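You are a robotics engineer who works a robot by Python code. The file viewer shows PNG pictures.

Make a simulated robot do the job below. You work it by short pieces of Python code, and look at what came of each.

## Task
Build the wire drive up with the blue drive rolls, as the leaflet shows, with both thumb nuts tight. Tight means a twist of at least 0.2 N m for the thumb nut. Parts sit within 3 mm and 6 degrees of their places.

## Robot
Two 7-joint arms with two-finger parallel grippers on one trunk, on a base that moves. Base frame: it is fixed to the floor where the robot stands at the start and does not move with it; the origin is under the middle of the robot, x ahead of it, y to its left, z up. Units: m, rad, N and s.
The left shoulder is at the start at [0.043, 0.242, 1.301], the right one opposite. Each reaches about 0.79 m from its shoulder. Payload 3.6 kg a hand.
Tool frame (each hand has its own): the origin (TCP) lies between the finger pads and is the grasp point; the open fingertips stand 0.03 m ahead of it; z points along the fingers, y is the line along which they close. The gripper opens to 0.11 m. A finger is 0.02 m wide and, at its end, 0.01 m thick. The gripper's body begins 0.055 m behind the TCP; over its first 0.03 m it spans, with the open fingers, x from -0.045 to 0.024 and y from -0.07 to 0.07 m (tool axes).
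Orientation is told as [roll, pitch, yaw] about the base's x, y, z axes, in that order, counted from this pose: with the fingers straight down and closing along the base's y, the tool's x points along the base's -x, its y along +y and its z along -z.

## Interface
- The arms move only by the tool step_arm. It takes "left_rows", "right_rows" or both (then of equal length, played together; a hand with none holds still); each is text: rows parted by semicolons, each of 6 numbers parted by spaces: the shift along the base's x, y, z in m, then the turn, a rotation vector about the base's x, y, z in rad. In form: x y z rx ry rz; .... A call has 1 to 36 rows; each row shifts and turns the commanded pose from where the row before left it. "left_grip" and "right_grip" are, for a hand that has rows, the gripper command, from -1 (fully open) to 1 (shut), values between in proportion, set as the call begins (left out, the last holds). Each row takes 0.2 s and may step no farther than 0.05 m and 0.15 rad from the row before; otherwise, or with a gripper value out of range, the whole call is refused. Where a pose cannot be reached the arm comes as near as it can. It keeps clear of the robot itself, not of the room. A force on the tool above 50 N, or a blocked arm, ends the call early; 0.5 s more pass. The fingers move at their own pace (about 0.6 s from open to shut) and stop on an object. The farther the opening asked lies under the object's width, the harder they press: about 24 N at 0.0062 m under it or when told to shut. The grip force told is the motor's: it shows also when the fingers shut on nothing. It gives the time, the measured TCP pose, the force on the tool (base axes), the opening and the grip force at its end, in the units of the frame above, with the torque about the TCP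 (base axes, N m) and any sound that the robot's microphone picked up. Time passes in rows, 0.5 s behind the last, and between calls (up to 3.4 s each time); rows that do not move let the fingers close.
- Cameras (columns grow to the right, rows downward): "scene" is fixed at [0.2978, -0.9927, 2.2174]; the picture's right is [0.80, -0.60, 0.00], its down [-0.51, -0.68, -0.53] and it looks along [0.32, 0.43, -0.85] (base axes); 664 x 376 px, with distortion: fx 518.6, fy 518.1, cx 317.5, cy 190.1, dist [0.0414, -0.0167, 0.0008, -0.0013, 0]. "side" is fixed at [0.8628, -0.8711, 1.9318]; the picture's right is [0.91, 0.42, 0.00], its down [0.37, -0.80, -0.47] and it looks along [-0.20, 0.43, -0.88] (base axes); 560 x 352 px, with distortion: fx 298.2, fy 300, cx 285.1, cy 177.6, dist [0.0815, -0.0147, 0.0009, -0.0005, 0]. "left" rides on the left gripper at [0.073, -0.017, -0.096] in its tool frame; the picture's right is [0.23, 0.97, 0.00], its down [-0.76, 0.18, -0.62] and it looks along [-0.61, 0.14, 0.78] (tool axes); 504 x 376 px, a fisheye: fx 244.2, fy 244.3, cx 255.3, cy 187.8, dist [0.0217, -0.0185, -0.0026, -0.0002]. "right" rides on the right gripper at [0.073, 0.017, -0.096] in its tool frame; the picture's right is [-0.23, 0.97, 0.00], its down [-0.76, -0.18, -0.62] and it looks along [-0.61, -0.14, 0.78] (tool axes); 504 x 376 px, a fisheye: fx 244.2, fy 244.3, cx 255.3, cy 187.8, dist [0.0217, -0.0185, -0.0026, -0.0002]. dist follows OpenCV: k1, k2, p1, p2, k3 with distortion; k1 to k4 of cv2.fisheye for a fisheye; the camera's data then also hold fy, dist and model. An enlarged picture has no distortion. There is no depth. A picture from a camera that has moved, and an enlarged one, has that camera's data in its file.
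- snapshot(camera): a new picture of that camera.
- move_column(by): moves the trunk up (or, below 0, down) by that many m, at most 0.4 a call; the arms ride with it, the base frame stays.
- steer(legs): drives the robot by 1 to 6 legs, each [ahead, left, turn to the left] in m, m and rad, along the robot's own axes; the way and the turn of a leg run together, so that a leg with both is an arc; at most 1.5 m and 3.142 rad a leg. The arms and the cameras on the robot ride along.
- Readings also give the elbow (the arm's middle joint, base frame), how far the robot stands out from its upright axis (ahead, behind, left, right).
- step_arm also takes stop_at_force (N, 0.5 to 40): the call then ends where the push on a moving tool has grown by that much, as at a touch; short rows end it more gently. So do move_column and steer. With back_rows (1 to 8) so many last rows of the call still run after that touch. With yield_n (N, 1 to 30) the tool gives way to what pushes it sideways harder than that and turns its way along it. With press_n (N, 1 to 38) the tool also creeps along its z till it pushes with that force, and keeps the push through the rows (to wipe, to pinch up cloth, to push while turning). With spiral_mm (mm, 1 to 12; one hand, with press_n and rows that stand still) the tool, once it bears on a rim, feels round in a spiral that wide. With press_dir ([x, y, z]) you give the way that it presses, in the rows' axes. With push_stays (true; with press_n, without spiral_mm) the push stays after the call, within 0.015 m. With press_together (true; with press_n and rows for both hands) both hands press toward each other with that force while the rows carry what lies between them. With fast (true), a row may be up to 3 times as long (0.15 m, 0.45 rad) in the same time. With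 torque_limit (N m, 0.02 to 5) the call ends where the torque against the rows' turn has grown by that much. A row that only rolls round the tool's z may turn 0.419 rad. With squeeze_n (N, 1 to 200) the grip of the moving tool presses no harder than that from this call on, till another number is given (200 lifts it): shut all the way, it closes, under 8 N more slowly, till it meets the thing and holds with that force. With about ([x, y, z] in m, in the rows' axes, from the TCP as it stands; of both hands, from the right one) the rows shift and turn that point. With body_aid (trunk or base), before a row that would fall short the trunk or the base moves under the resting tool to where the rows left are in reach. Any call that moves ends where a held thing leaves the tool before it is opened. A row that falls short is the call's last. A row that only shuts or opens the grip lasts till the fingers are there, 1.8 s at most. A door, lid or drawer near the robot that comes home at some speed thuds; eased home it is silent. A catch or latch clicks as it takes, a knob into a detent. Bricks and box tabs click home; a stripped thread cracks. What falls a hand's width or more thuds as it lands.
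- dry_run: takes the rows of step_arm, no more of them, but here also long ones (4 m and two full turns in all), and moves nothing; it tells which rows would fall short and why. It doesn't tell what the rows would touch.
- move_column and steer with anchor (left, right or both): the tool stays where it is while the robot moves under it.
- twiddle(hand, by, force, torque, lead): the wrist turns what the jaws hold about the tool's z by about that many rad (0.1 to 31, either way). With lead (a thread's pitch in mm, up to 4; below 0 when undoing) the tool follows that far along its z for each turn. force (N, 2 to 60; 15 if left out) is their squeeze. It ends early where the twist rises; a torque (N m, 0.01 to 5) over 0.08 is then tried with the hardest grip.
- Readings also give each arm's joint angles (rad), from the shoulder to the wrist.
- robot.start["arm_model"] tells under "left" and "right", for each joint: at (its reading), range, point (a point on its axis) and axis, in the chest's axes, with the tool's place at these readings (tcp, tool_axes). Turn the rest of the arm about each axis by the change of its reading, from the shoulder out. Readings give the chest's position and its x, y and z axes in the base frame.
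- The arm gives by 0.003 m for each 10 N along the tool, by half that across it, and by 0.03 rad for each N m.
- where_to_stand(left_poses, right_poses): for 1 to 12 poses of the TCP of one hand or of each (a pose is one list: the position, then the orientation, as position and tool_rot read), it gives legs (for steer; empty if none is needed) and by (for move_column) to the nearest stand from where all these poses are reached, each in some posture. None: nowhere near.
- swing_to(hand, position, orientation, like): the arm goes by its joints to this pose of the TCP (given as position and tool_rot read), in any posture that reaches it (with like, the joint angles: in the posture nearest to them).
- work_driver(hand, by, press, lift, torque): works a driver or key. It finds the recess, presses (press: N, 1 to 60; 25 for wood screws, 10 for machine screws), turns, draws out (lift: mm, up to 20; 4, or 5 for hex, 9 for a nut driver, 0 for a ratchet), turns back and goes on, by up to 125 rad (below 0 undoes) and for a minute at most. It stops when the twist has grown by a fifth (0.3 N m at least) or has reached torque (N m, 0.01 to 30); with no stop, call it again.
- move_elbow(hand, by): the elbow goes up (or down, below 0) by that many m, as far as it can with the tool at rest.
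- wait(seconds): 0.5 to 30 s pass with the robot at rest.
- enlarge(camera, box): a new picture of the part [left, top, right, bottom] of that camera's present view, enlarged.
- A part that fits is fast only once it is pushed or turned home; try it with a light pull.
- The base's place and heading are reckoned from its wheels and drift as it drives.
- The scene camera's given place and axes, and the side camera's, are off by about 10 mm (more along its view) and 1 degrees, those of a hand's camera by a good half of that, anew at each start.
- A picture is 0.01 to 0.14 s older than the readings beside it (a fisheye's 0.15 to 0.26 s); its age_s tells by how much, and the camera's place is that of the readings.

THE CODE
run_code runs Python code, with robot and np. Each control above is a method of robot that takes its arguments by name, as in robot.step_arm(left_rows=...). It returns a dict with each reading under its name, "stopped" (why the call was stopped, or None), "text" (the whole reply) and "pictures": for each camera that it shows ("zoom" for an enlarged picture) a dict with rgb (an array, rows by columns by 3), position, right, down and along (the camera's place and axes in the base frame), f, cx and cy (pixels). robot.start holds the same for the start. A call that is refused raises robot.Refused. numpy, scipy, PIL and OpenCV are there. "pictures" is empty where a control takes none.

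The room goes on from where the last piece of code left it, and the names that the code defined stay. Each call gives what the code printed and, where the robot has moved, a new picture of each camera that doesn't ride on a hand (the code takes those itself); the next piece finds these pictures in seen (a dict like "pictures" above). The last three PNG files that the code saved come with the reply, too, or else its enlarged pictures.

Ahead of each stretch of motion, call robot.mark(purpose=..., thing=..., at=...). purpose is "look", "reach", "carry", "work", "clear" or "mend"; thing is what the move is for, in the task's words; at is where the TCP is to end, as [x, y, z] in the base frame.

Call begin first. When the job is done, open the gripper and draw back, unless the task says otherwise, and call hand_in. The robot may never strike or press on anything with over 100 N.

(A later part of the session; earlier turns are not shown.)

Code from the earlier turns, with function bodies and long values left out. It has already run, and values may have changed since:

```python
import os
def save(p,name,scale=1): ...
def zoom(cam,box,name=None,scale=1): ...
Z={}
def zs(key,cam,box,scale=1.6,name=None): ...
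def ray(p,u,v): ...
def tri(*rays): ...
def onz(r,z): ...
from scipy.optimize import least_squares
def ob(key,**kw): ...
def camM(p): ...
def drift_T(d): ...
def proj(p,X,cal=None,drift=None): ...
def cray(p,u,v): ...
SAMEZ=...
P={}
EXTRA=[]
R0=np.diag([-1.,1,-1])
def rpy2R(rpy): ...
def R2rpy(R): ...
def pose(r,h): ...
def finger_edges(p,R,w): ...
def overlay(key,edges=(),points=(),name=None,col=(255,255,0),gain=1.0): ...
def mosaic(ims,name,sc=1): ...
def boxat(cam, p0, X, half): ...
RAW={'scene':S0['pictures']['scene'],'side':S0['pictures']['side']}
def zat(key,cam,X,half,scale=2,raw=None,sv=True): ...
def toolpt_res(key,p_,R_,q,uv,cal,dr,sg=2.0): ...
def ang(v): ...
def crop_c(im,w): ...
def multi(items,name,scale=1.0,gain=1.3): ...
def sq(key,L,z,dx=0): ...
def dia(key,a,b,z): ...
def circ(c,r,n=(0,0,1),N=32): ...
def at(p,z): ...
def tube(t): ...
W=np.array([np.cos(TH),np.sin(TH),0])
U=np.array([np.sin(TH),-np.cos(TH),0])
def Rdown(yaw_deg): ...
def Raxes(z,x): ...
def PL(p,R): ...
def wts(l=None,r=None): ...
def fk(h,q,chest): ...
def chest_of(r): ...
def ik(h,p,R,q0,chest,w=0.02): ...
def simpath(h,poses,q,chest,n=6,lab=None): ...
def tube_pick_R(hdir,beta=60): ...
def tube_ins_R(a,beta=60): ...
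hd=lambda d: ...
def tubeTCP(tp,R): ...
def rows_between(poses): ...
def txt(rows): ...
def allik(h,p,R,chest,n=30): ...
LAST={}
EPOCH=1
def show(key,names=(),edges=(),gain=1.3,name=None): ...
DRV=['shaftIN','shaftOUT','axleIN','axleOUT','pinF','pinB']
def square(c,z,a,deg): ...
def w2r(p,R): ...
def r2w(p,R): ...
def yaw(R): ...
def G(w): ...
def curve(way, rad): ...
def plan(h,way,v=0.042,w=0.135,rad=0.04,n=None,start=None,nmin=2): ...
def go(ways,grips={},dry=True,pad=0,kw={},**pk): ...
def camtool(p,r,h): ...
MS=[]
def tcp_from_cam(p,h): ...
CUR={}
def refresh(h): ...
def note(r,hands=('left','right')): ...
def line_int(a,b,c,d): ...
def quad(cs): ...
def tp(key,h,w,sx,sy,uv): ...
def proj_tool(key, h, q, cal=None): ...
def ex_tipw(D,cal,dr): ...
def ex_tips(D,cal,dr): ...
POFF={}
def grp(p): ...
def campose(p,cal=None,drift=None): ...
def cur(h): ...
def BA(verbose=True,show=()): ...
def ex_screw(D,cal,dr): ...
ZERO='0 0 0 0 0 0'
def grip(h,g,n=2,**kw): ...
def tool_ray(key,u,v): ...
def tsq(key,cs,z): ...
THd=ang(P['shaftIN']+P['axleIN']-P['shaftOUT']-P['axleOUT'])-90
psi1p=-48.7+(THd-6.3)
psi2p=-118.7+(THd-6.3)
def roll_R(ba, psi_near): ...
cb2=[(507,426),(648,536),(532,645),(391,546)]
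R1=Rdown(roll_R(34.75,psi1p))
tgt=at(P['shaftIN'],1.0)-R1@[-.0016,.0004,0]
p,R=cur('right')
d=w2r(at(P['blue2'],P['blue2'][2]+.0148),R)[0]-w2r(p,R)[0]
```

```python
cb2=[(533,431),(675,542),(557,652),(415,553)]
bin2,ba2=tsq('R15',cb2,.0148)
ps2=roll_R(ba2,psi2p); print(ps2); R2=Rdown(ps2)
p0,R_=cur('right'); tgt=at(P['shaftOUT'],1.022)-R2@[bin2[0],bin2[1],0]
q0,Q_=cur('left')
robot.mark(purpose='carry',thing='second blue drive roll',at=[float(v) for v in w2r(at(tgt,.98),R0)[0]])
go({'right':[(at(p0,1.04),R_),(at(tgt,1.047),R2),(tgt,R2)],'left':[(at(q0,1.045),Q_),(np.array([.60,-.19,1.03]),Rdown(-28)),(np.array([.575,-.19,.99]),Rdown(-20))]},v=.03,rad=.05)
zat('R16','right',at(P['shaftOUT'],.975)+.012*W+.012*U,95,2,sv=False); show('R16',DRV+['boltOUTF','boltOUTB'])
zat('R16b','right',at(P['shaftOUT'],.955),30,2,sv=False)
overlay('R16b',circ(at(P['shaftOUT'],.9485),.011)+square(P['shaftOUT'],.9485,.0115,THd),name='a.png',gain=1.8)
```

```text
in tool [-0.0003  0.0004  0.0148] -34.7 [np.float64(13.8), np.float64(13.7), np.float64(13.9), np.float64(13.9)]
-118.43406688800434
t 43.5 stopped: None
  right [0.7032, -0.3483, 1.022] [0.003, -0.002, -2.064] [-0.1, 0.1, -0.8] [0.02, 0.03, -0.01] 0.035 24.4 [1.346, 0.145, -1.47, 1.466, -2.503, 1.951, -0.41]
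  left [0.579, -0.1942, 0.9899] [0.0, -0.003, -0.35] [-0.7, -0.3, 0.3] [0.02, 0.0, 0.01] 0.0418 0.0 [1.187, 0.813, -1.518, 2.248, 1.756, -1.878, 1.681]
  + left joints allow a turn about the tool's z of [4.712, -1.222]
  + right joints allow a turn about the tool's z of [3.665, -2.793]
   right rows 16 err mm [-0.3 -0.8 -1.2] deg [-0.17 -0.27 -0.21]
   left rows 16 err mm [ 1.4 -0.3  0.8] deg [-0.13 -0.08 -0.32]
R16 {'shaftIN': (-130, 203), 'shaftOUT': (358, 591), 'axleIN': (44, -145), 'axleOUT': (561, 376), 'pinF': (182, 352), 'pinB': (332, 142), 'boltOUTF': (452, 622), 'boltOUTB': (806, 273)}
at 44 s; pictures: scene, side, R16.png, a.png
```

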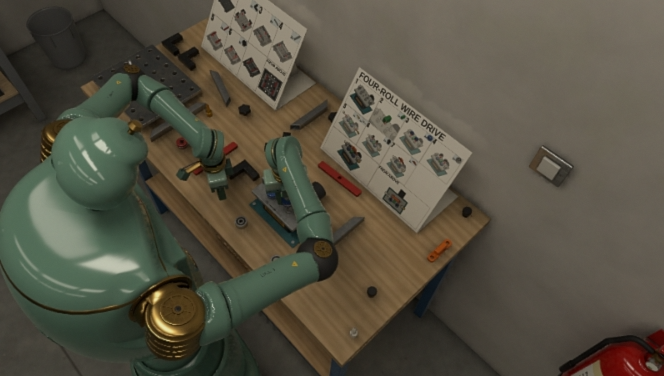

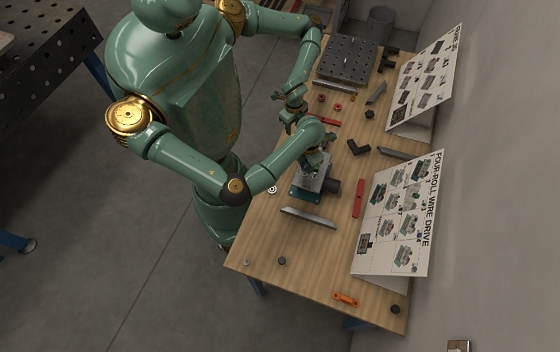

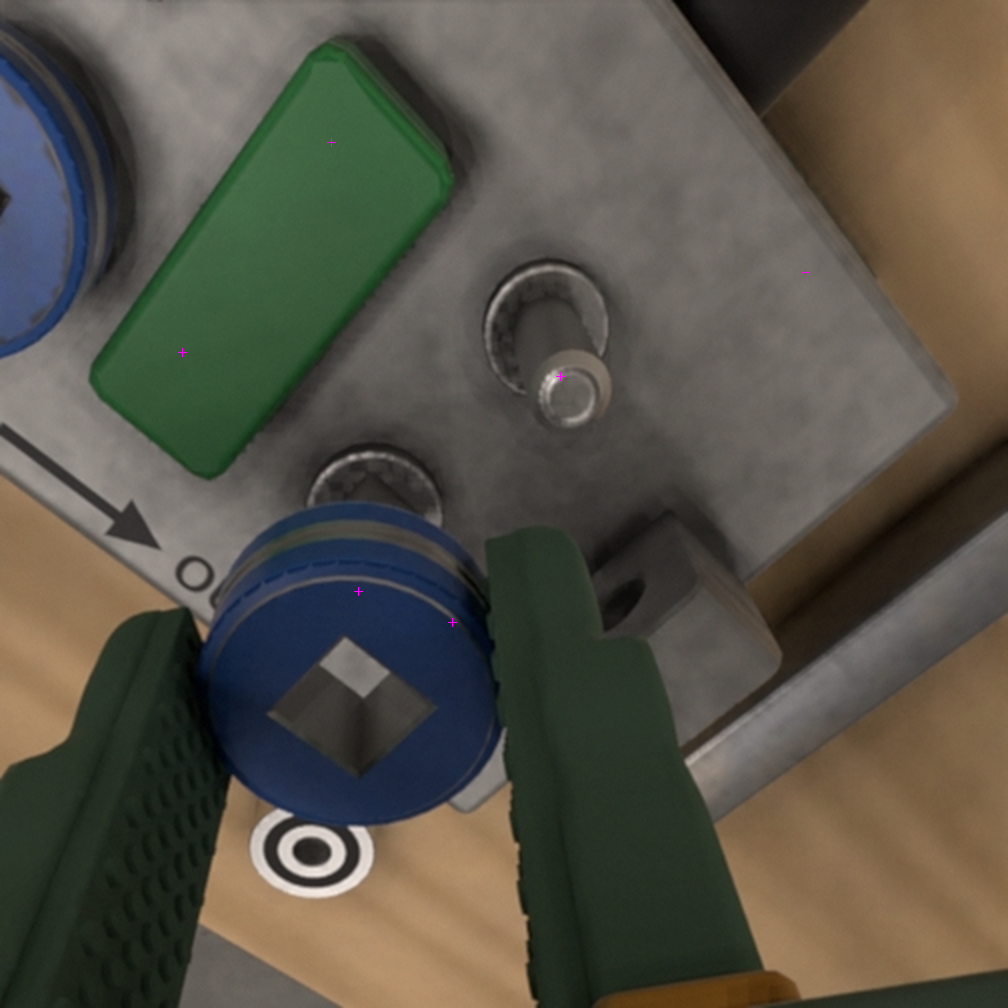

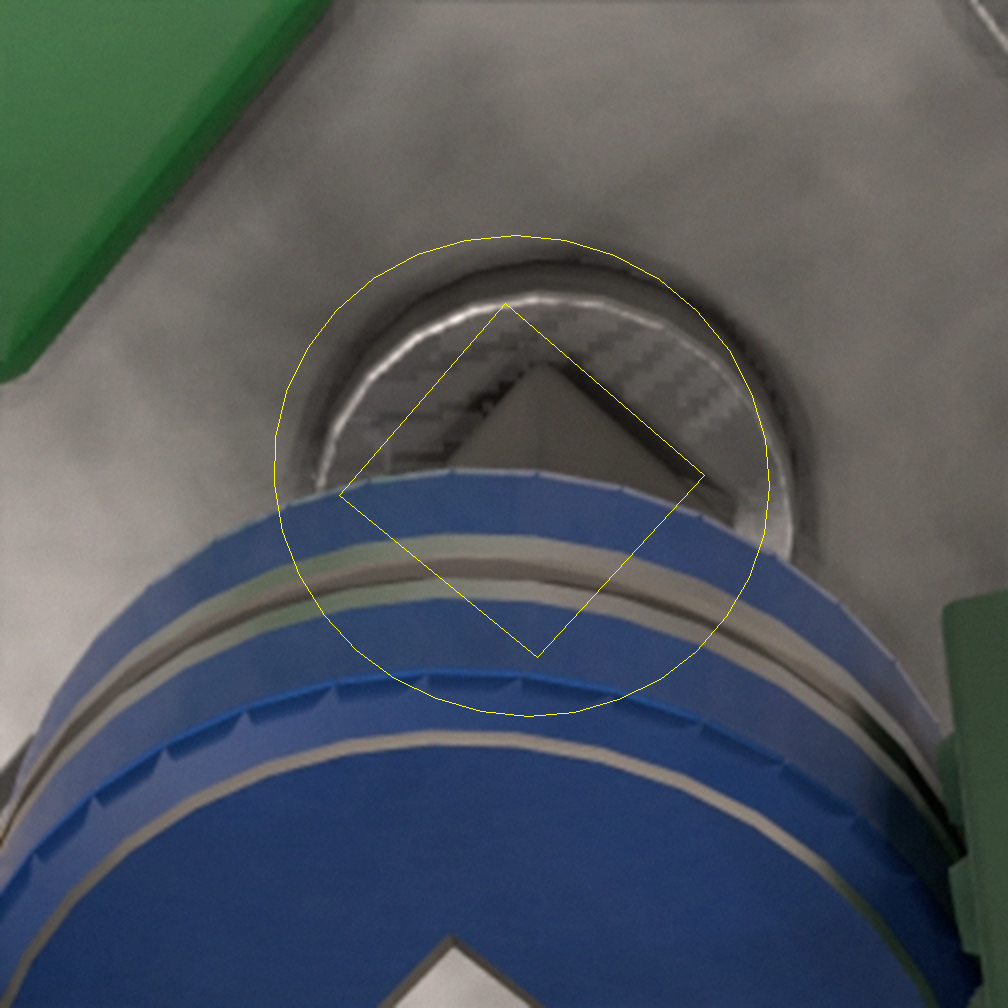

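```python
def cfit(key,L,z,r=None):
    q=np.array([onz(cray(Z[key],*a),z) for a in L])[:,:2]
    s=least_squares(lambda x:np.linalg.norm(q-x[:2],axis=1)-(r or x[2]),np.r_[q.mean(0),r or .01]) 
    c=np.r_[s.x[:2],z]; print(key,'centre',c,'r',round((r or s.x[2])*1000,2),'rms',round(np.std(s.fun)*1000,2)); return tuple(proj(Z[key],c))
L=[(320,480),(340,425),(400,352),(470,313),(550,298),(650,322),(720,365),(775,445),(793,530)]
cfit('R16b',L,.948); u1=cfit('R16b',L,.948,.0108)
L=[(294,475),(305,410),(330,365),(390,305),(460,273),(530,263),(610,280),(690,325),(750,400),(765,480)]
cfit('L5b',L,.948); u2=cfit('L5b',L,.948,.0108)
L=[(697,235),(715,180),(760,137),(815,121),(870,137),(908,185),(915,235)]
cfit('R10',L,.948); u3=cfit('R10',L,.948,.0108)
L=[(52,360),(90,305),(135,291),(200,308),(250,355),(263,410),(250,460)]
cfit('R10',L,.948); u4=cfit('R10',L,.948,.0108)
ob('R16b',colOUT=u1); ob('L5b',colIN=u2); ob('R10',colIN=u3,colOUT=u4)
ob('R16',axleOUT=(567,399),bear2b=(312,851))
P['colIN']=at(P['shaftIN'],.948);P['colOUT']=at(P['shaftOUT'],.948)
def ex_col(D,cal,dr): return np.r_[D['colIN'][:2]-D['shaftIN'][:2],D['colOUT'][:2]-D['shaftOUT'][:2]]/.0001
EXTRA[:]=[ex_screw,ex_tips,ex_tipw,ex_col]
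SAMEZ.append(('bear2b','bear2'))
BA(3,show=DRV+['colIN','colOUT','bear2b','bear2'])
for g,t in POFF.items(): print(g[0],np.round(g[1:],3),np.round(t*1000,1))
p,R=cur('right'); print('shaft in tool',(P['shaftOUT']-p)@R,(P['colOUT']-p)@R)
tsq('R16',[(346,635),(438,707),(358,777),(267,714)],.0148)
overlay('R16b',circ(P['colOUT'],.0108)+square(P['colOUT'],P['colOUT'][2],.0115,THd),name='a.png',gain=1.8)
```

```text
R16b centre [ 0.698  -0.3516  0.948 ] r 10.71 rms 0.04
R16b centre [ 0.6979 -0.3516  0.948 ] r 10.8 rms 0.05
L5b centre [ 0.6923 -0.2815  0.948 ] r 11.06 rms 0.07
L5b centre [ 0.6921 -0.2813  0.948 ] r 10.8 rms 0.13
R10 centre [ 0.6909 -0.2811  0.948 ] r 10.48 rms 0.06
R10 centre [ 0.6914 -0.2811  0.948 ] r 10.8 rms 0.16
R10 centre [ 0.6984 -0.3482  0.948 ] r 10.86 rms 0.18
R10 centre [ 0.6984 -0.3482  0.948 ] r 10.8 rms 0.18
cost 90.9 497 drift [array([-0.0043,  0.0021, -0.0034])]
scene [-0.0001 -0.0094  0.0067  0.0048  0.012  -0.0054] [0.002  0.0021 0.0015 0.0014 0.0013 0.0011]
side [-0.0004  0.0022 -0.0067 -0.0019 -0.0006 -0.0097] [0.0019 0.0018 0.0014 0.0014 0.0017 0.0012]
left [-0.0011 -0.0001  0.0044  0.004   0.0074  0.0053] [0.0002 0.0004 0.0005 0.0015 0.001  0.0009]
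right [ 0.0081  0.0028  0.0125 -0.0073  0.0028  0.0024] [0.0002 0.0004 0.0005 0.0013 0.0013 0.001 ]
axleIN [ 0.728  -0.2772  0.9778] [0.6 0.7 0.7]
axleOUT [ 0.7356 -0.3447  0.9777] [0.6 0.7 0.7]
bear2 [ 0.5981 -0.4307  0.8776] [0.7 0.7 0.7]
bear2b [ 0.5971 -0.4293  0.8774] [0.7 0.7 0.8]
colIN [ 0.6913 -0.2812  0.948 ] [0.6 0.7 0.8]
colOUT [ 0.6986 -0.3488  0.9479] [0.6 0.7 0.8]
pinB [ 0.7294 -0.3109  0.9561] [0.6 0.7 0.7]
pinF [ 0.6974 -0.3144  0.9561] [0.6 0.7 0.7]
shaftIN [ 0.6913 -0.2812  0.9777] [0.6 0.7 0.7]
shaftOUT [ 0.6986 -0.3488  0.9778] [0.6 0.7 0.7]
left [ 0.403 -0.016  1.278] [ 0.2 -0.1 -0.3]
right [ 0.208 -0.365  1.284] [-0.2  0.1  0. ]
left [ 0.657 -0.377  1.278] [-0.4 -1.7 -0.5]
right [ 0.462 -0.726  1.285] [ 0.2 -0.2 -0.1]
right [ 0.56  -0.576  1.072] [-0.2 -0.   0.4]
left [ 0.504 -0.163  1.061] [0.4 0.3 0.2]
right [ 0.559 -0.576  0.993] [-0.1  0.2 -0.2]
right [ 0.644 -0.305  1.114] [-0.4 -1.   0.3]
right [ 0.644 -0.306  1.073] [0.2 0.7 0.3]
left [ 0.505 -0.166  0.99 ] [0.1 0.2 0.1]
right [ 0.785 -0.526  1.045] [-0.1  0.1  0. ]
left [ 0.633 -0.237  1.116] [-1.  -0.2 -0.6]
right [ 0.787 -0.525  0.989] [ 0.3 -0.  -0.1]
left [ 0.633 -0.238  1.075] [ 0.6 -0.5  0.6]
right [ 0.752 -0.294  1.116] [ 0.8  2.  -0.6]
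shaft in tool [-0.0019  0.0005  0.0424] [-0.0019  0.0003  0.0724]
in tool [-0.0002  0.0004  0.0148] -34.1 [np.float64(13.6), np.float64(13.7), np.float64(13.5), np.float64(13.9)]
at 44 s; pictures: a.png
```

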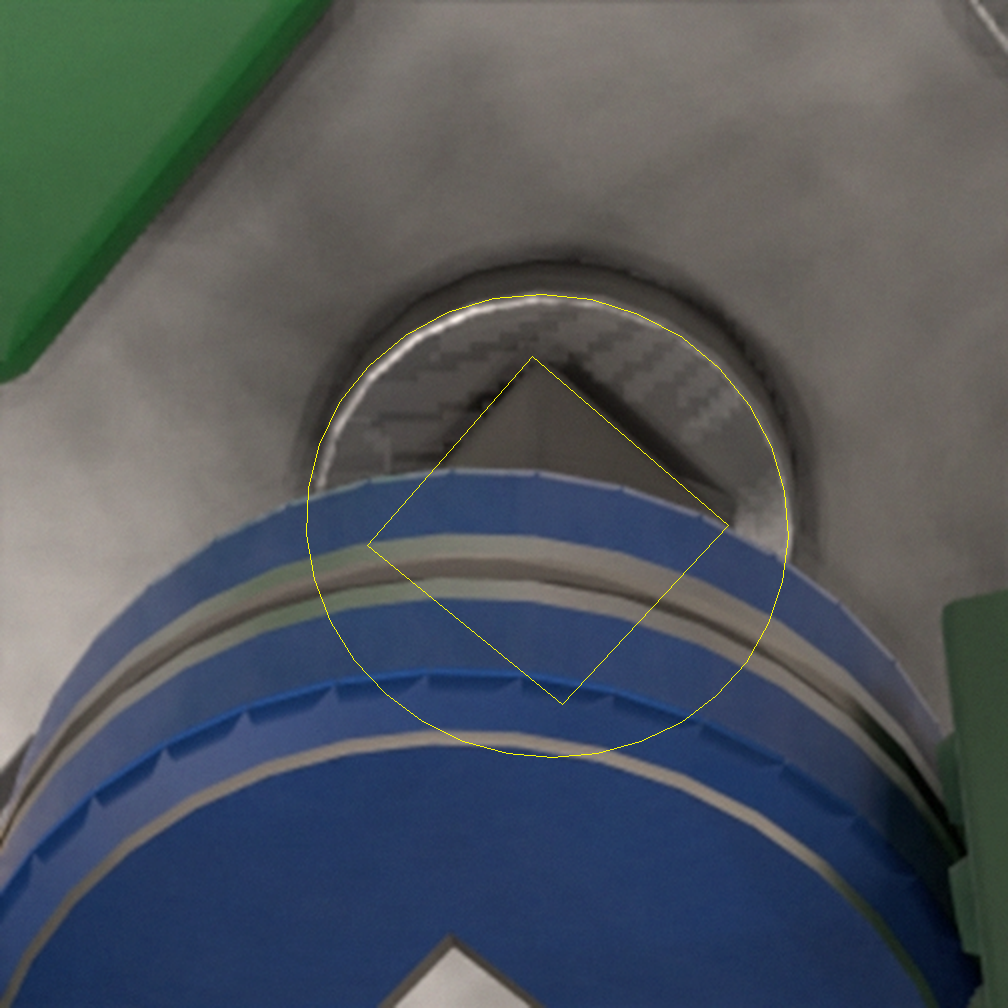

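```python
for h in('left','right'):
    a=np.array([m[1] for m in MS if m[0]==h]); print(h,a.mean(0),a.std(0),len(a))
SIGP=0.0009; BA(0)
p,R=cur('right'); print('shaft in tool',(P['shaftOUT']-p)@R)
R2=Rdown(roll_R(-34.5,psi2p)); tgt=at(P['shaftOUT'],1.0)-R2@[-.0002,.0003,0]
go({'right':[(at(tgt,1.012),R2),(at(tgt,.977),R2)]},v=.006,rad=.004,kw=dict(stop_at_force=7))
print(cur('right')[0])
zat('R17','right',at(P['shaftOUT'],.968)+.012*W,100,2,sv=False); show('R17',DRV)
```

```text
left [ 0.0737 -0.0171 -0.0959] [0.0007 0.001  0.0011] 20
right [ 0.0723  0.0165 -0.0946] [0.0008 0.0008 0.0006] 21
shaft in tool [-0.0021  0.0005  0.0425]
t 46.4 stopped: stopped in row 10 (right hand): the force on the tool changed by as much as was asked; the commanded pose now lies on the row's line, as far along as the tool got
  right [0.7036, -0.3499, 0.9833] [0.001, 0.005, -2.059] [1.9, 0.8, 0.3] [0.0, -0.08, -0.01] 0.035 24.1 [1.292, 0.145, -1.513, 1.429, -2.494, 1.843, -0.386]
  + right joints allow a turn about the tool's z of [3.491, -2.793]
  + stopped in row 10 (right hand) the force on the tool changed by as much as was asked; the commanded pose now lies on the row's line, as far along as the tool got
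   right rows 10 err mm [ 0.4 -0.5  5.1] deg [ 0.41 -0.1   0.04]
[ 0.699  -0.3489  0.9821]
R17 {'shaftIN': (-206, 209), 'shaftOUT': (433, 671), 'axleIN': (-7, -253), 'axleOUT': (688, 428), 'pinF': (222, 373), 'pinB': (403, 126)}
at 46 s; pictures: scene, side, R17.png
```

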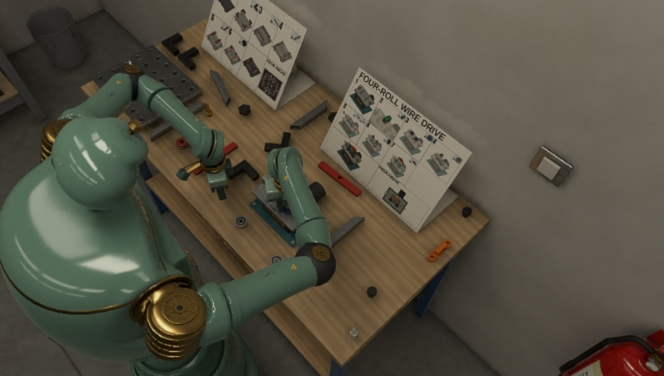

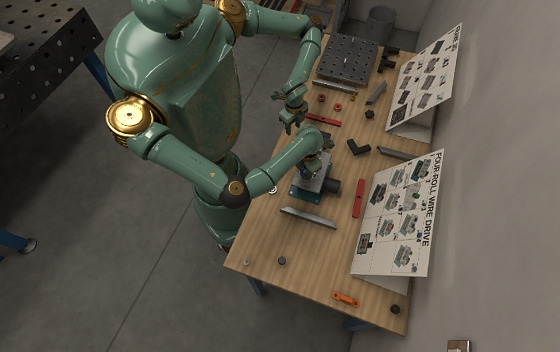

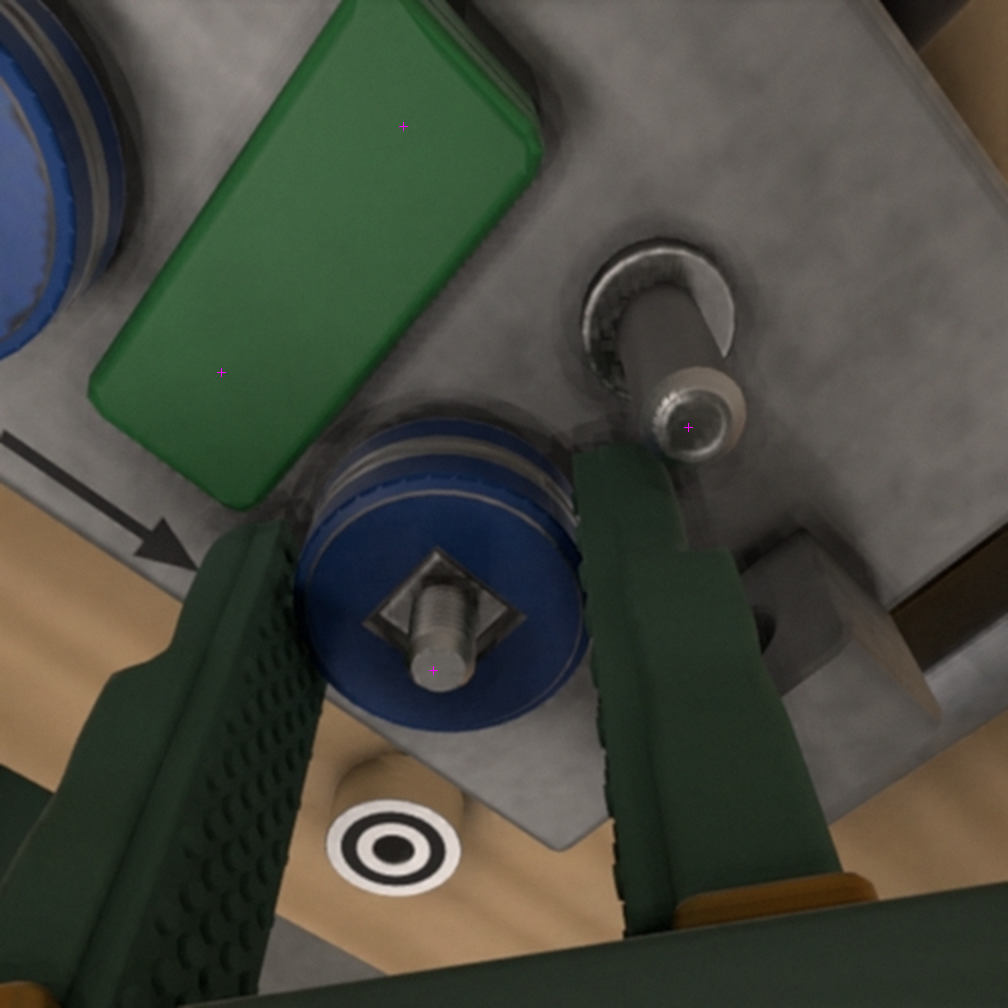

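```python
ob('R17',shaftOUT=(440,669),axleOUT=(694,425),bear2b=(393,849))
def fuse(p,h):
    p=dict(p); a,R=tcp_from_cam(p,h); p['position']=np.round(np.array(p['position'])+0.5*(np.array(LAST[h+'_position'])-a),5); return p
def refresh(h):
    p=robot.snapshot(camera=h)['pictures'][h]; a,M=camtool(p,LAST,h); MS.append((h,a)); CUR[h]=fuse(p,h)
def zat(key,cam,X,half,scale=2,raw=None,sv=False):
    raw=CUR[cam] if cam in('left','right') else RAW[cam]
    p=dict(zoom(cam,boxat(cam,raw,X,half))); p['scale']=scale; p['cam']=cam; p['epoch']=EPOCH
    if cam in('left','right'):
        assert np.linalg.norm(p['position']-raw['position'])<.004; p['position']=raw['position']
    Z[key]=p; return p
BA(0)
robot.mark(purpose='clear',thing='second blue drive roll',at=[float(v) for v in w2r(at(P['shaftOUT'],1.045),R0)[0]])
grip('right',G(.042),1)
p0,R_=cur('right'); RL=Rdown(-20); RR=Rdown(-170)
e1=at(P['bear1'],P['bear1'][2]+.0155)-RL@[-.0025,0,0]; e2=at(P['bear2b'],.955)-RR@[-.0025,0,0]
robot.mark(purpose='reach',thing='pressure rolls (bearings)',at=[float(v) for v in w2r(e1,R0)[0]])
go({'right':[(at(p0,1.045),R_),(np.array([.655,-.44,1.04]),Rdown(-150)),(at(e2,.99)+[0,-.012,0],RR),(e2+[0,-.012,0],RR)],'left':[(np.array([.578,-.215,.975]),RL),(at(e1,.945),RL),(at(e1,.925),RL)]},{'left':G(.054)},rad=.025)
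zat('L7','left',P['bear1'],60); show('L7',['bear1'])
zat('R18','right',P['bear2b'],60); show('R18',['bear2b'])
```

```text
t 47.0 stopped: None
  right [0.701, -0.3508, 0.9833] [-0.002, -0.004, -2.058] [0.3, -0.3, 0.3] [-0.01, -0.01, 0.0] 0.0418 0.2 [1.293, 0.141, -1.518, 1.424, -2.491, 1.85, -0.389]
  + left_mean force [-0.24, 0.22, -0.14]
  + right_mean force [1.17, 0.28, -0.27]
  + right joints allow a turn about the tool's z of [3.491, -2.793]
t 49.6 stopped: None
  right [0.6033, -0.4425, 0.9555] [0.002, 0.002, -2.958] [0.2, -0.6, 0.8] [-0.05, 0.03, 0.01] 0.0418 0.0 [1.196, 0.501, -1.6, 1.986, -2.601, 1.827, 0.747]
  left [0.585, -0.2644, 0.9245] [0.0, -0.003, -0.35] [0.7, 0.1, 0.5] [-0.02, 0.0, 0.0] 0.0538 0.1 [1.073, 0.55, -1.581, 2.014, 1.576, -1.82, 1.709]
  + left joints allow a turn about the tool's z of [4.712, -1.222]
  + right joints allow a turn about the tool's z of [2.443, -4.363]
   right rows 11 err mm [-0.7  0.4 -0.2] deg [-0.05 -0.23  0.26]
   left rows 11 err mm [-1.1 -0.1 -0.1] deg [-0.08 -0.05 -0.2 ]
L7 {'bear1': (507, 534)}
R18 {'bear2b': (542, 563)}
at 50 s; pictures: scene, side, L7.png, R18.png
```

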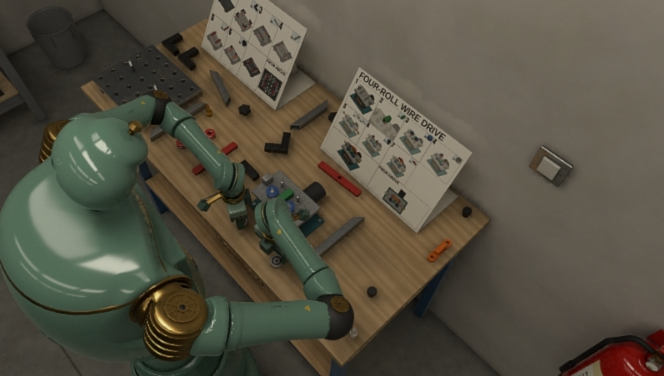

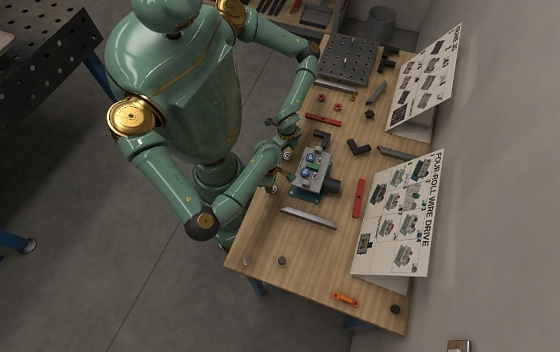

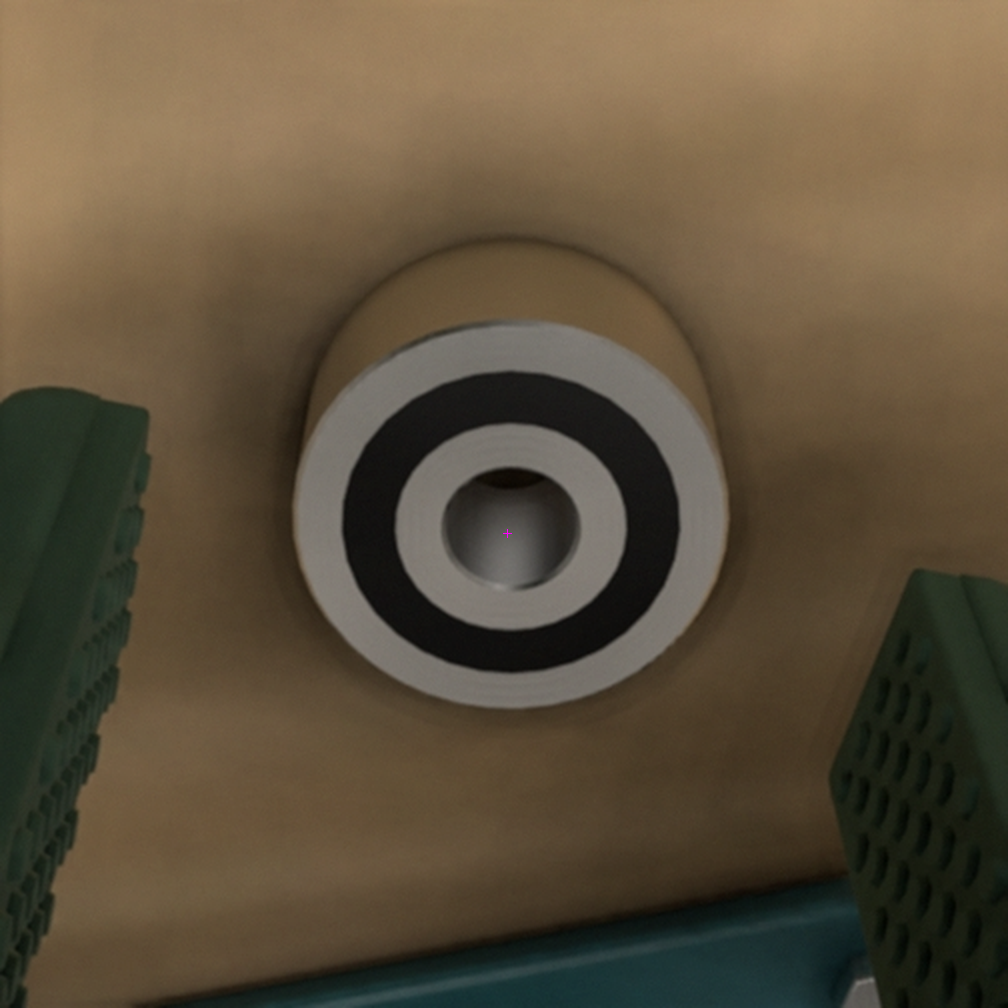

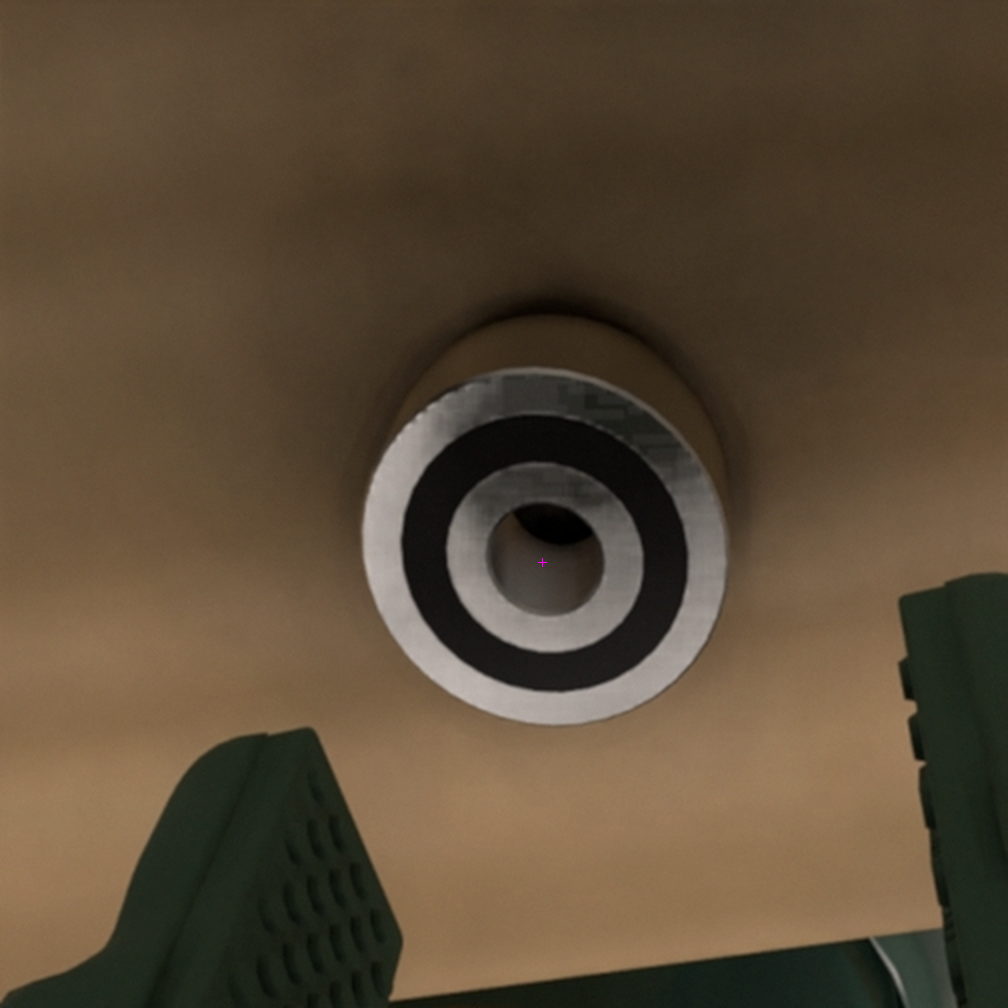

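```python
from scipy.ndimage import map_coordinates, gaussian_filter
def ringpts(key,c,r,sign,projf,win=.002,angs=None,chan=None):
    p=Z[key]; g=np.asarray(p['rgb']).astype(float); g=g.mean(2) if chan is None else chan(g); g=gaussian_filter(g,.8); s=p['scale']; out=[]
    for t in (np.linspace(0,2*np.pi,48,endpoint=False) if angs is None else angs):
        rr=np.linspace(r-win,r+win,81); X=np.array(c)+rr[:,None]*np.array([np.cos(t),np.sin(t),0]); uv=projf(X); ij=(uv+.5)/s-.5
        v=map_coordinates(g,[ij[:,1],ij[:,0]],order=1); d=np.gradient(v)*sign; out.append(uv[np.argmax(d)])
    return out
def rfit(q,r=None):
    s=least_squares(lambda x:np.linalg.norm(q-x[:2],axis=1)-(r or x[2]),np.r_[q.mean(0),r or .01],loss='soft_l1',f_scale=1e-4); return s.x[:2],(r or s.x[2]),np.median(np.abs(s.fun))
def ring_world(key,c,r=.014,sign=1,**k):
    for it in range(2):
        L=ringpts(key,c,r,sign,lambda X:proj(Z[key],X),**k); xy,r,e=rfit(np.array([onz(cray(Z[key],*a),c[2])[:2] for a in L])); c=np.r_[xy,c[2]]
    print(key,c,'r',round(r*1000,2),'e',round(e*1000,3)); return tuple(proj(Z[key],c))
def ring_tool(key,c,r=.014,sign=1,**k):
    h=Z[key]['cam']
    for it in range(2):
        L=ringpts(key,c,r,sign,lambda X:proj_tool(key,h,X),**k); xy,r,e=rfit(np.array([onz(tool_ray(key,*a),c[2])[:2] for a in L])); c=np.r_[xy,c[2]]
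    print(key,'in tool',c,'r',round(r*1000,2),'e',round(e*1000,3)); return c,r
ob('L7',bear1=ring_world('L7',P['bear1'])); ob('R18',bear2b=ring_world('R18',P['bear2b']))
tp('L7','left',.0538,1,-1,(149,409)); tp('L7','left',.0538,1,1,(914,569)); tp('L7','left',.0538,-1,1,(829,781))
tp('R18','right',.0418,1,-1,(313,727)); tp('R18','right',.0418,-1,-1,(403,940)); tp('R18','right',.0418,1,1,(898,598))
BA(2,show=['bear1','bear2b'])
e1=at(P['bear1'],P['bear1'][2]+.0155)-RL@[-.0025,0,0]
go({'left':[(e1,RL)]},v=.015)
grip('left',1,1)
zat('L8','left',P['bear1'],70); show('L8',['bear1'])
p,R=cur('left'); print(p); bl,_=ring_tool('L8',np.array([-.0025,0,p[2]-P['bear1'][2]]))
```

```text
L7 [ 0.5845 -0.2625  0.8776] r 13.87 e 0.04
R18 [ 0.5972 -0.4295  0.8774] r 13.89 e 0.034
cost 85.0 528 drift [array([-0.0044,  0.0022, -0.0032])]
bear1 [ 0.5848 -0.2627  0.8775] [0.7 0.8 0.8]
bear2b [ 0.597  -0.4293  0.8773] [0.7 0.8 0.8]
t 50.7 stopped: None
  left [0.5881, -0.2634, 0.8922] [-0.002, -0.003, -0.341] [-0.2, 1.1, -1.4] [-0.02, -0.02, 0.0] 0.0538 0.0 [1.007, 0.534, -1.588, 1.939, 1.484, -1.758, 1.646]
  + left joints allow a turn about the tool's z of [4.538, -1.396]
   left rows 4 err mm [ 0.5  0.2 -0.2] deg [-0.03  0.1   0.3 ]
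t 51.7 stopped: None
  left [0.5879, -0.2635, 0.8919] [-0.002, -0.001, -0.341] [-0.2, 1.1, 1.3] [-0.01, -0.06, 0.02] 0.035 24.1 [1.007, 0.534, -1.588, 1.937, 1.484, -1.756, 1.648]
  + left_mean force [0.08, 0.43, 0.32]
  + right_mean force [0.08, -0.26, -0.1]
  + left joints allow a turn about the tool's z of [4.538, -1.396]
L8 {'bear1': (512, 517)}
[ 0.5827 -0.2618  0.8926]
L8 in tool [-0.0029 -0.      0.015 ] r 13.99 e 0.005
at 52 s; pictures: scene, side, L8.png
```

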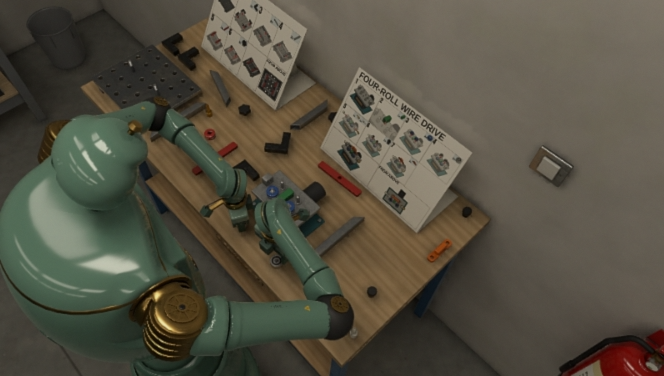

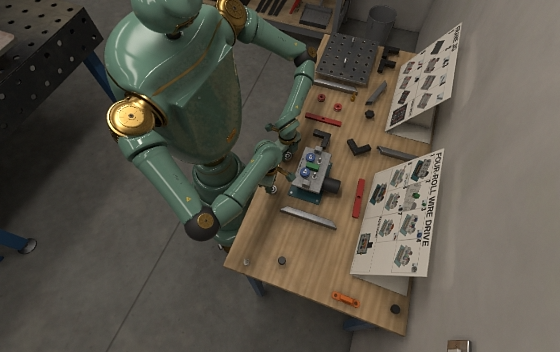

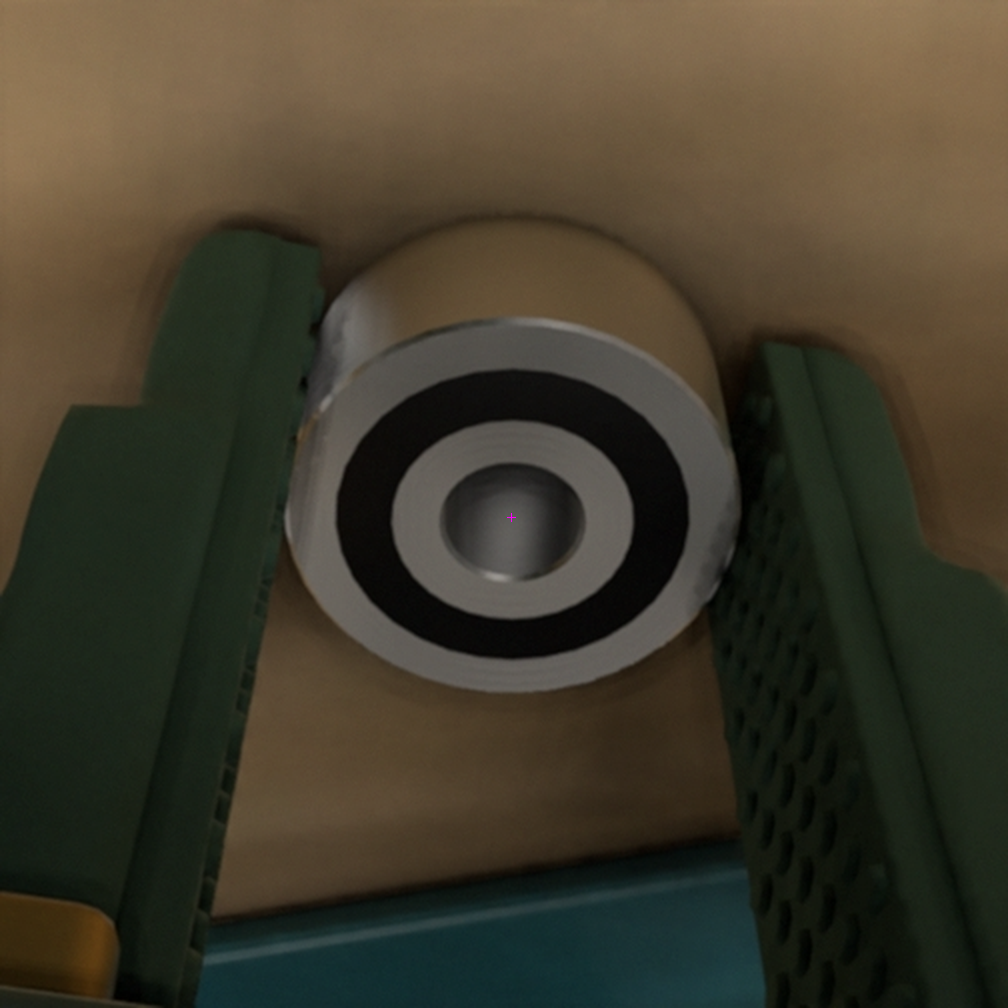

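```python
R1=Rdown(-134.7+THd-6.3); p0,R_=cur('left'); tgt=at(P['axleIN'],1.022)-R1@[bl[0],bl[1],0]
e2=at(P['bear2b'],P['bear2b'][2]+.0155)-RR@[-.0025,0,0]
robot.mark(purpose='carry',thing='pressure roll (bearing)',at=[float(v) for v in w2r(at(tgt,.982),R0)[0]])
go({'left':[(at(p0,1.04),R_),(at(tgt,1.047),R1),(tgt,R1)],'right':[(at(e2,.93),RR),(e2,RR)]},{'right':G(.054)},v=.03,rad=.04)
zat('L9','left',at(P['axleIN'],.975),95); show('L9',DRV+['holeINin'])
zat('L9b','left',at(P['axleIN'],.955),30); overlay('L9b',circ(at(P['axleIN'],.948),.009)+circ(at(P['axleIN'],.948),.005),name='a.png',gain=1.8)
zat('R19','right',P['bear2b'],70); ob('R19',bear2b=ring_world('R19',P['bear2b']))
```

```text
t 56.5 stopped: None
  left [0.7351, -0.2755, 1.0231] [0.003, -0.005, -2.349] [-0.3, -1.0, -0.7] [-0.01, 0.01, -0.01] 0.035 24.0 [1.112, 0.326, -1.098, 1.545, 1.881, -2.274, -0.489]
  right [0.6069, -0.432, 0.8938] [0.001, 0.001, -2.967] [-0.4, -0.4, -0.1] [0.01, 0.04, -0.03] 0.0539 0.1 [1.121, 0.435, -1.686, 1.827, -2.62, 1.662, 0.794]
  + left joints allow a turn about the tool's z of [2.618, -3.665]
  + right joints allow a turn about the tool's z of [2.443, -4.363]
   left rows 22 err mm [-0.   1.3  1.4] deg [-0.24  0.08 -0.01]
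   right rows 22 err mm [ 1.8 -0.5  0.1] deg [-0.1  -0.16 -0.28]
L9 {'shaftIN': (321, 694), 'shaftOUT': (578, 928), 'axleIN': (509, 564), 'axleOUT': (752, 836), 'pinF': (474, 735), 'pinB': (617, 644), 'holeINin': (263, 406)}
R19 [ 0.597  -0.4305  0.8773] r 13.98 e 0.015
at 56 s; pictures: scene, side, L9.png, a.png
```

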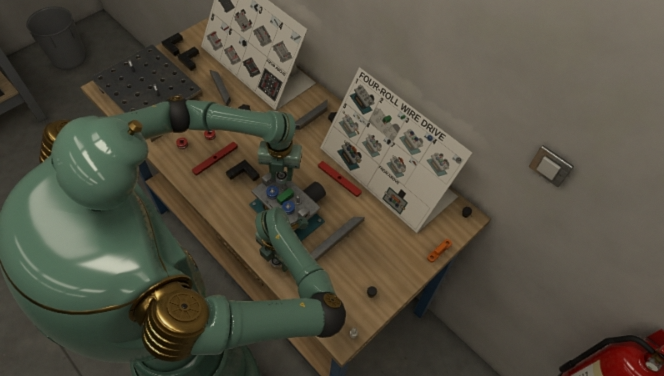

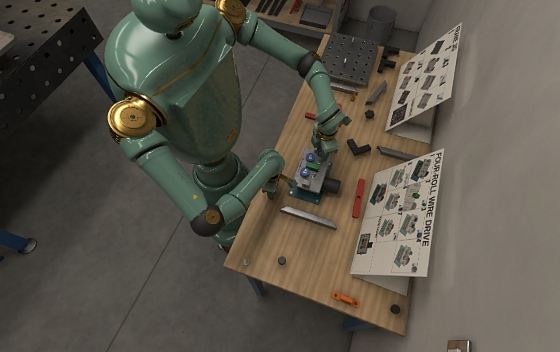

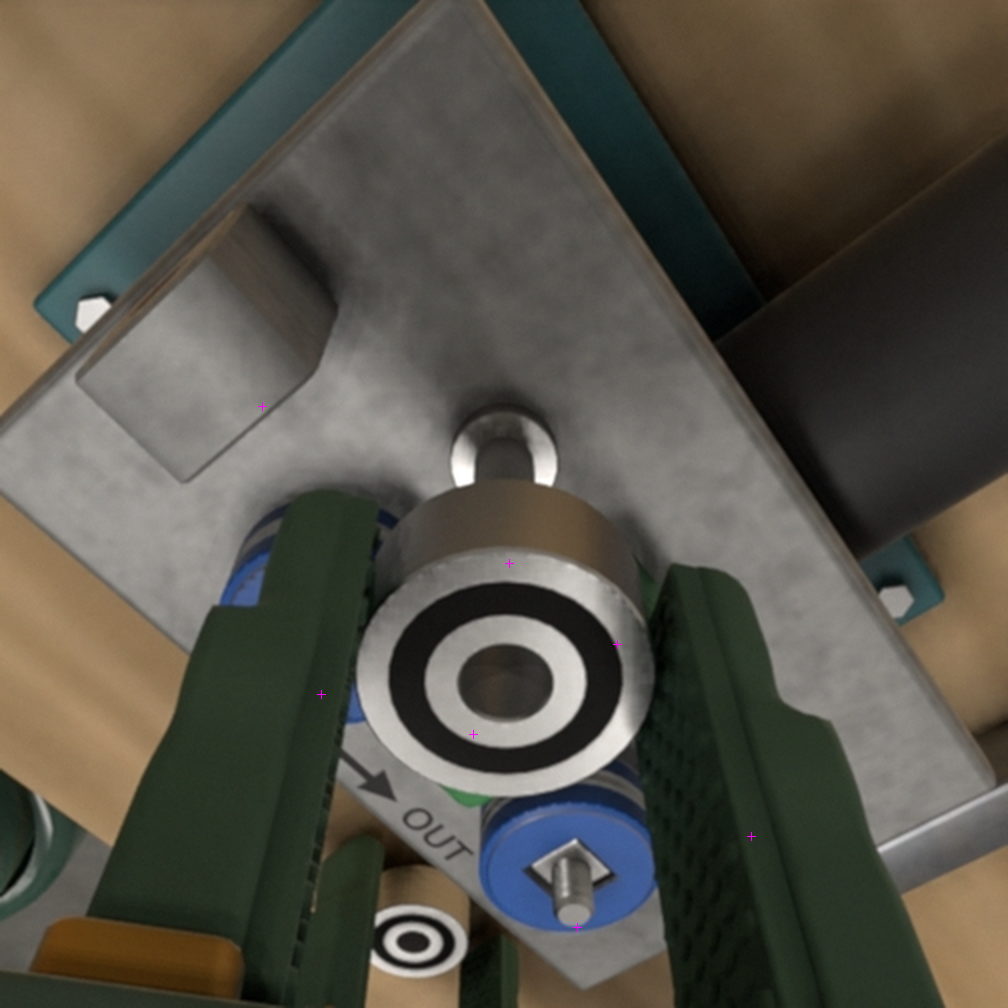

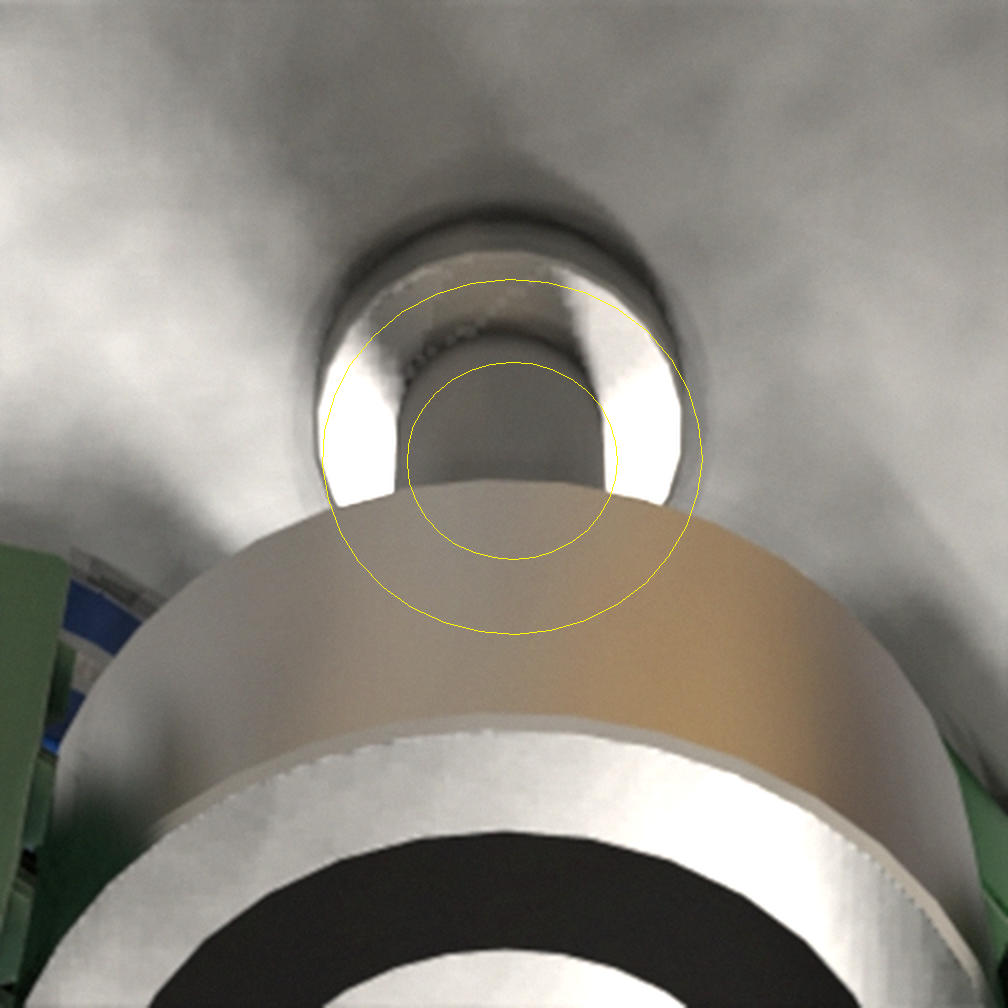

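```python
L=[(322,460),(319,410),(345,330),(410,272),(495,251),(585,273),(650,330),(681,410),(678,470)]
u=cfit('L9b',L,.948); ob('L9b',colaIN=u)
ob('L9',shaftOUT=(573,914),boltOUTB=(895,602),bear2b=(411,942),boltINF=(93,314))
# axle collars seen earlier
ob('R9',colaIN=cfit('R9',[(731,590),(745,550),(790,529),(830,543),(848,580)],.948))
ob('R17',colaOUT=cfit('R17',[(588,335),(600,280),(660,246),(715,268),(733,320),(605,375)],.948))
ob('R16',colaOUT=cfit('R16',[(486,335),(500,290),(548,265),(590,282),(606,330),(500,372)],.948))
P['colaIN']=at(P['axleIN'],.948);P['colaOUT']=at(P['axleOUT'],.948); SAMEZ.append(('colaIN','colIN'))
def ex_col(D,cal,dr): return np.concatenate([D[a][:2]-D[b][:2] for a,b in(('colIN','shaftIN'),('colOUT','shaftOUT'),('colaIN','axleIN'),('colaOUT','axleOUT'))])/.0001
EXTRA[:]=[ex_screw,ex_tips,ex_tipw,ex_col]
BA(2,show=['axleIN','colaIN'])
p,R=cur('left'); print('axle in tool',(P['axleIN']-p)@R,(P['colaIN']-p)@R, 'direct',onz(tool_ray('L9b',*u),((P['colaIN']-p)@R)[2]))
bl,_=ring_tool('L9',bl)
```

```text
L9b centre [ 0.7284 -0.2753  0.948 ] r 8.61 rms 0.07
R9 centre [ 0.728  -0.2771  0.948 ] r 8.8 rms 0.14
R17 centre [ 0.7358 -0.3443  0.948 ] r 8.37 rms 0.1
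R16 centre [ 0.7361 -0.3446  0.948 ] r 8.42 rms 0.08
cost 95.2 558 drift [array([-0.0038,  0.0021, -0.0032])]
axleIN [ 0.7285 -0.2772  0.9778] [0.7 0.8 0.7]
colaIN [ 0.7285 -0.2772  0.9482] [0.7 0.8 0.8]
axle in tool [-0.0025 -0.      0.047 ] [-0.0024 -0.0001  0.0766] direct [-0.0026 -0.      0.0766]
L9 in tool [-0.0029 -0.0001  0.015 ] r 13.92 e 0.011
at 56 s; pictures: none, as the robot has not moved
```

```python
tgt=at(P['axleIN'],1.0)-R1@[bl[0],bl[1],0]
go({'left':[(at(tgt,1.016),R1),(at(tgt,.977),R1)]},v=.006,rad=.003,kw=dict(stop_at_force=7))
print(cur('left')[0])
zat('L10','left',at(P['axleIN'],.968),100); show('L10',DRV)
```

```text
t 59.3 stopped: stopped in row 11 (left hand): the force on the tool changed by as much as was asked; the commanded pose now lies on the row's line, as far along as the tool got
  left [0.7343, -0.2766, 0.9811] [0.0, 0.001, -2.35] [-0.6, -0.9, -0.3] [-0.04, 0.02, -0.02] 0.035 23.8 [1.012, 0.295, -1.068, 1.492, 1.723, -2.21, -0.586]
  + left joints allow a turn about the tool's z of [2.443, -3.665]
  + stopped in row 11 (left hand) the force on the tool changed by as much as was asked; the commanded pose now lies on the row's line, as far along as the tool got
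   left rows 11 err mm [-0.3  0.9  5. ] deg [ 0.12 -0.17 -0.06]
[ 0.7303 -0.2743  0.982 ]
L10 {'shaftIN': (276, 710), 'shaftOUT': (586, 947), 'axleIN': (506, 569), 'axleOUT': (795, 856), 'pinF': (463, 722), 'pinB': (635, 626)}
at 59 s; pictures: scene, side, L10.png
```

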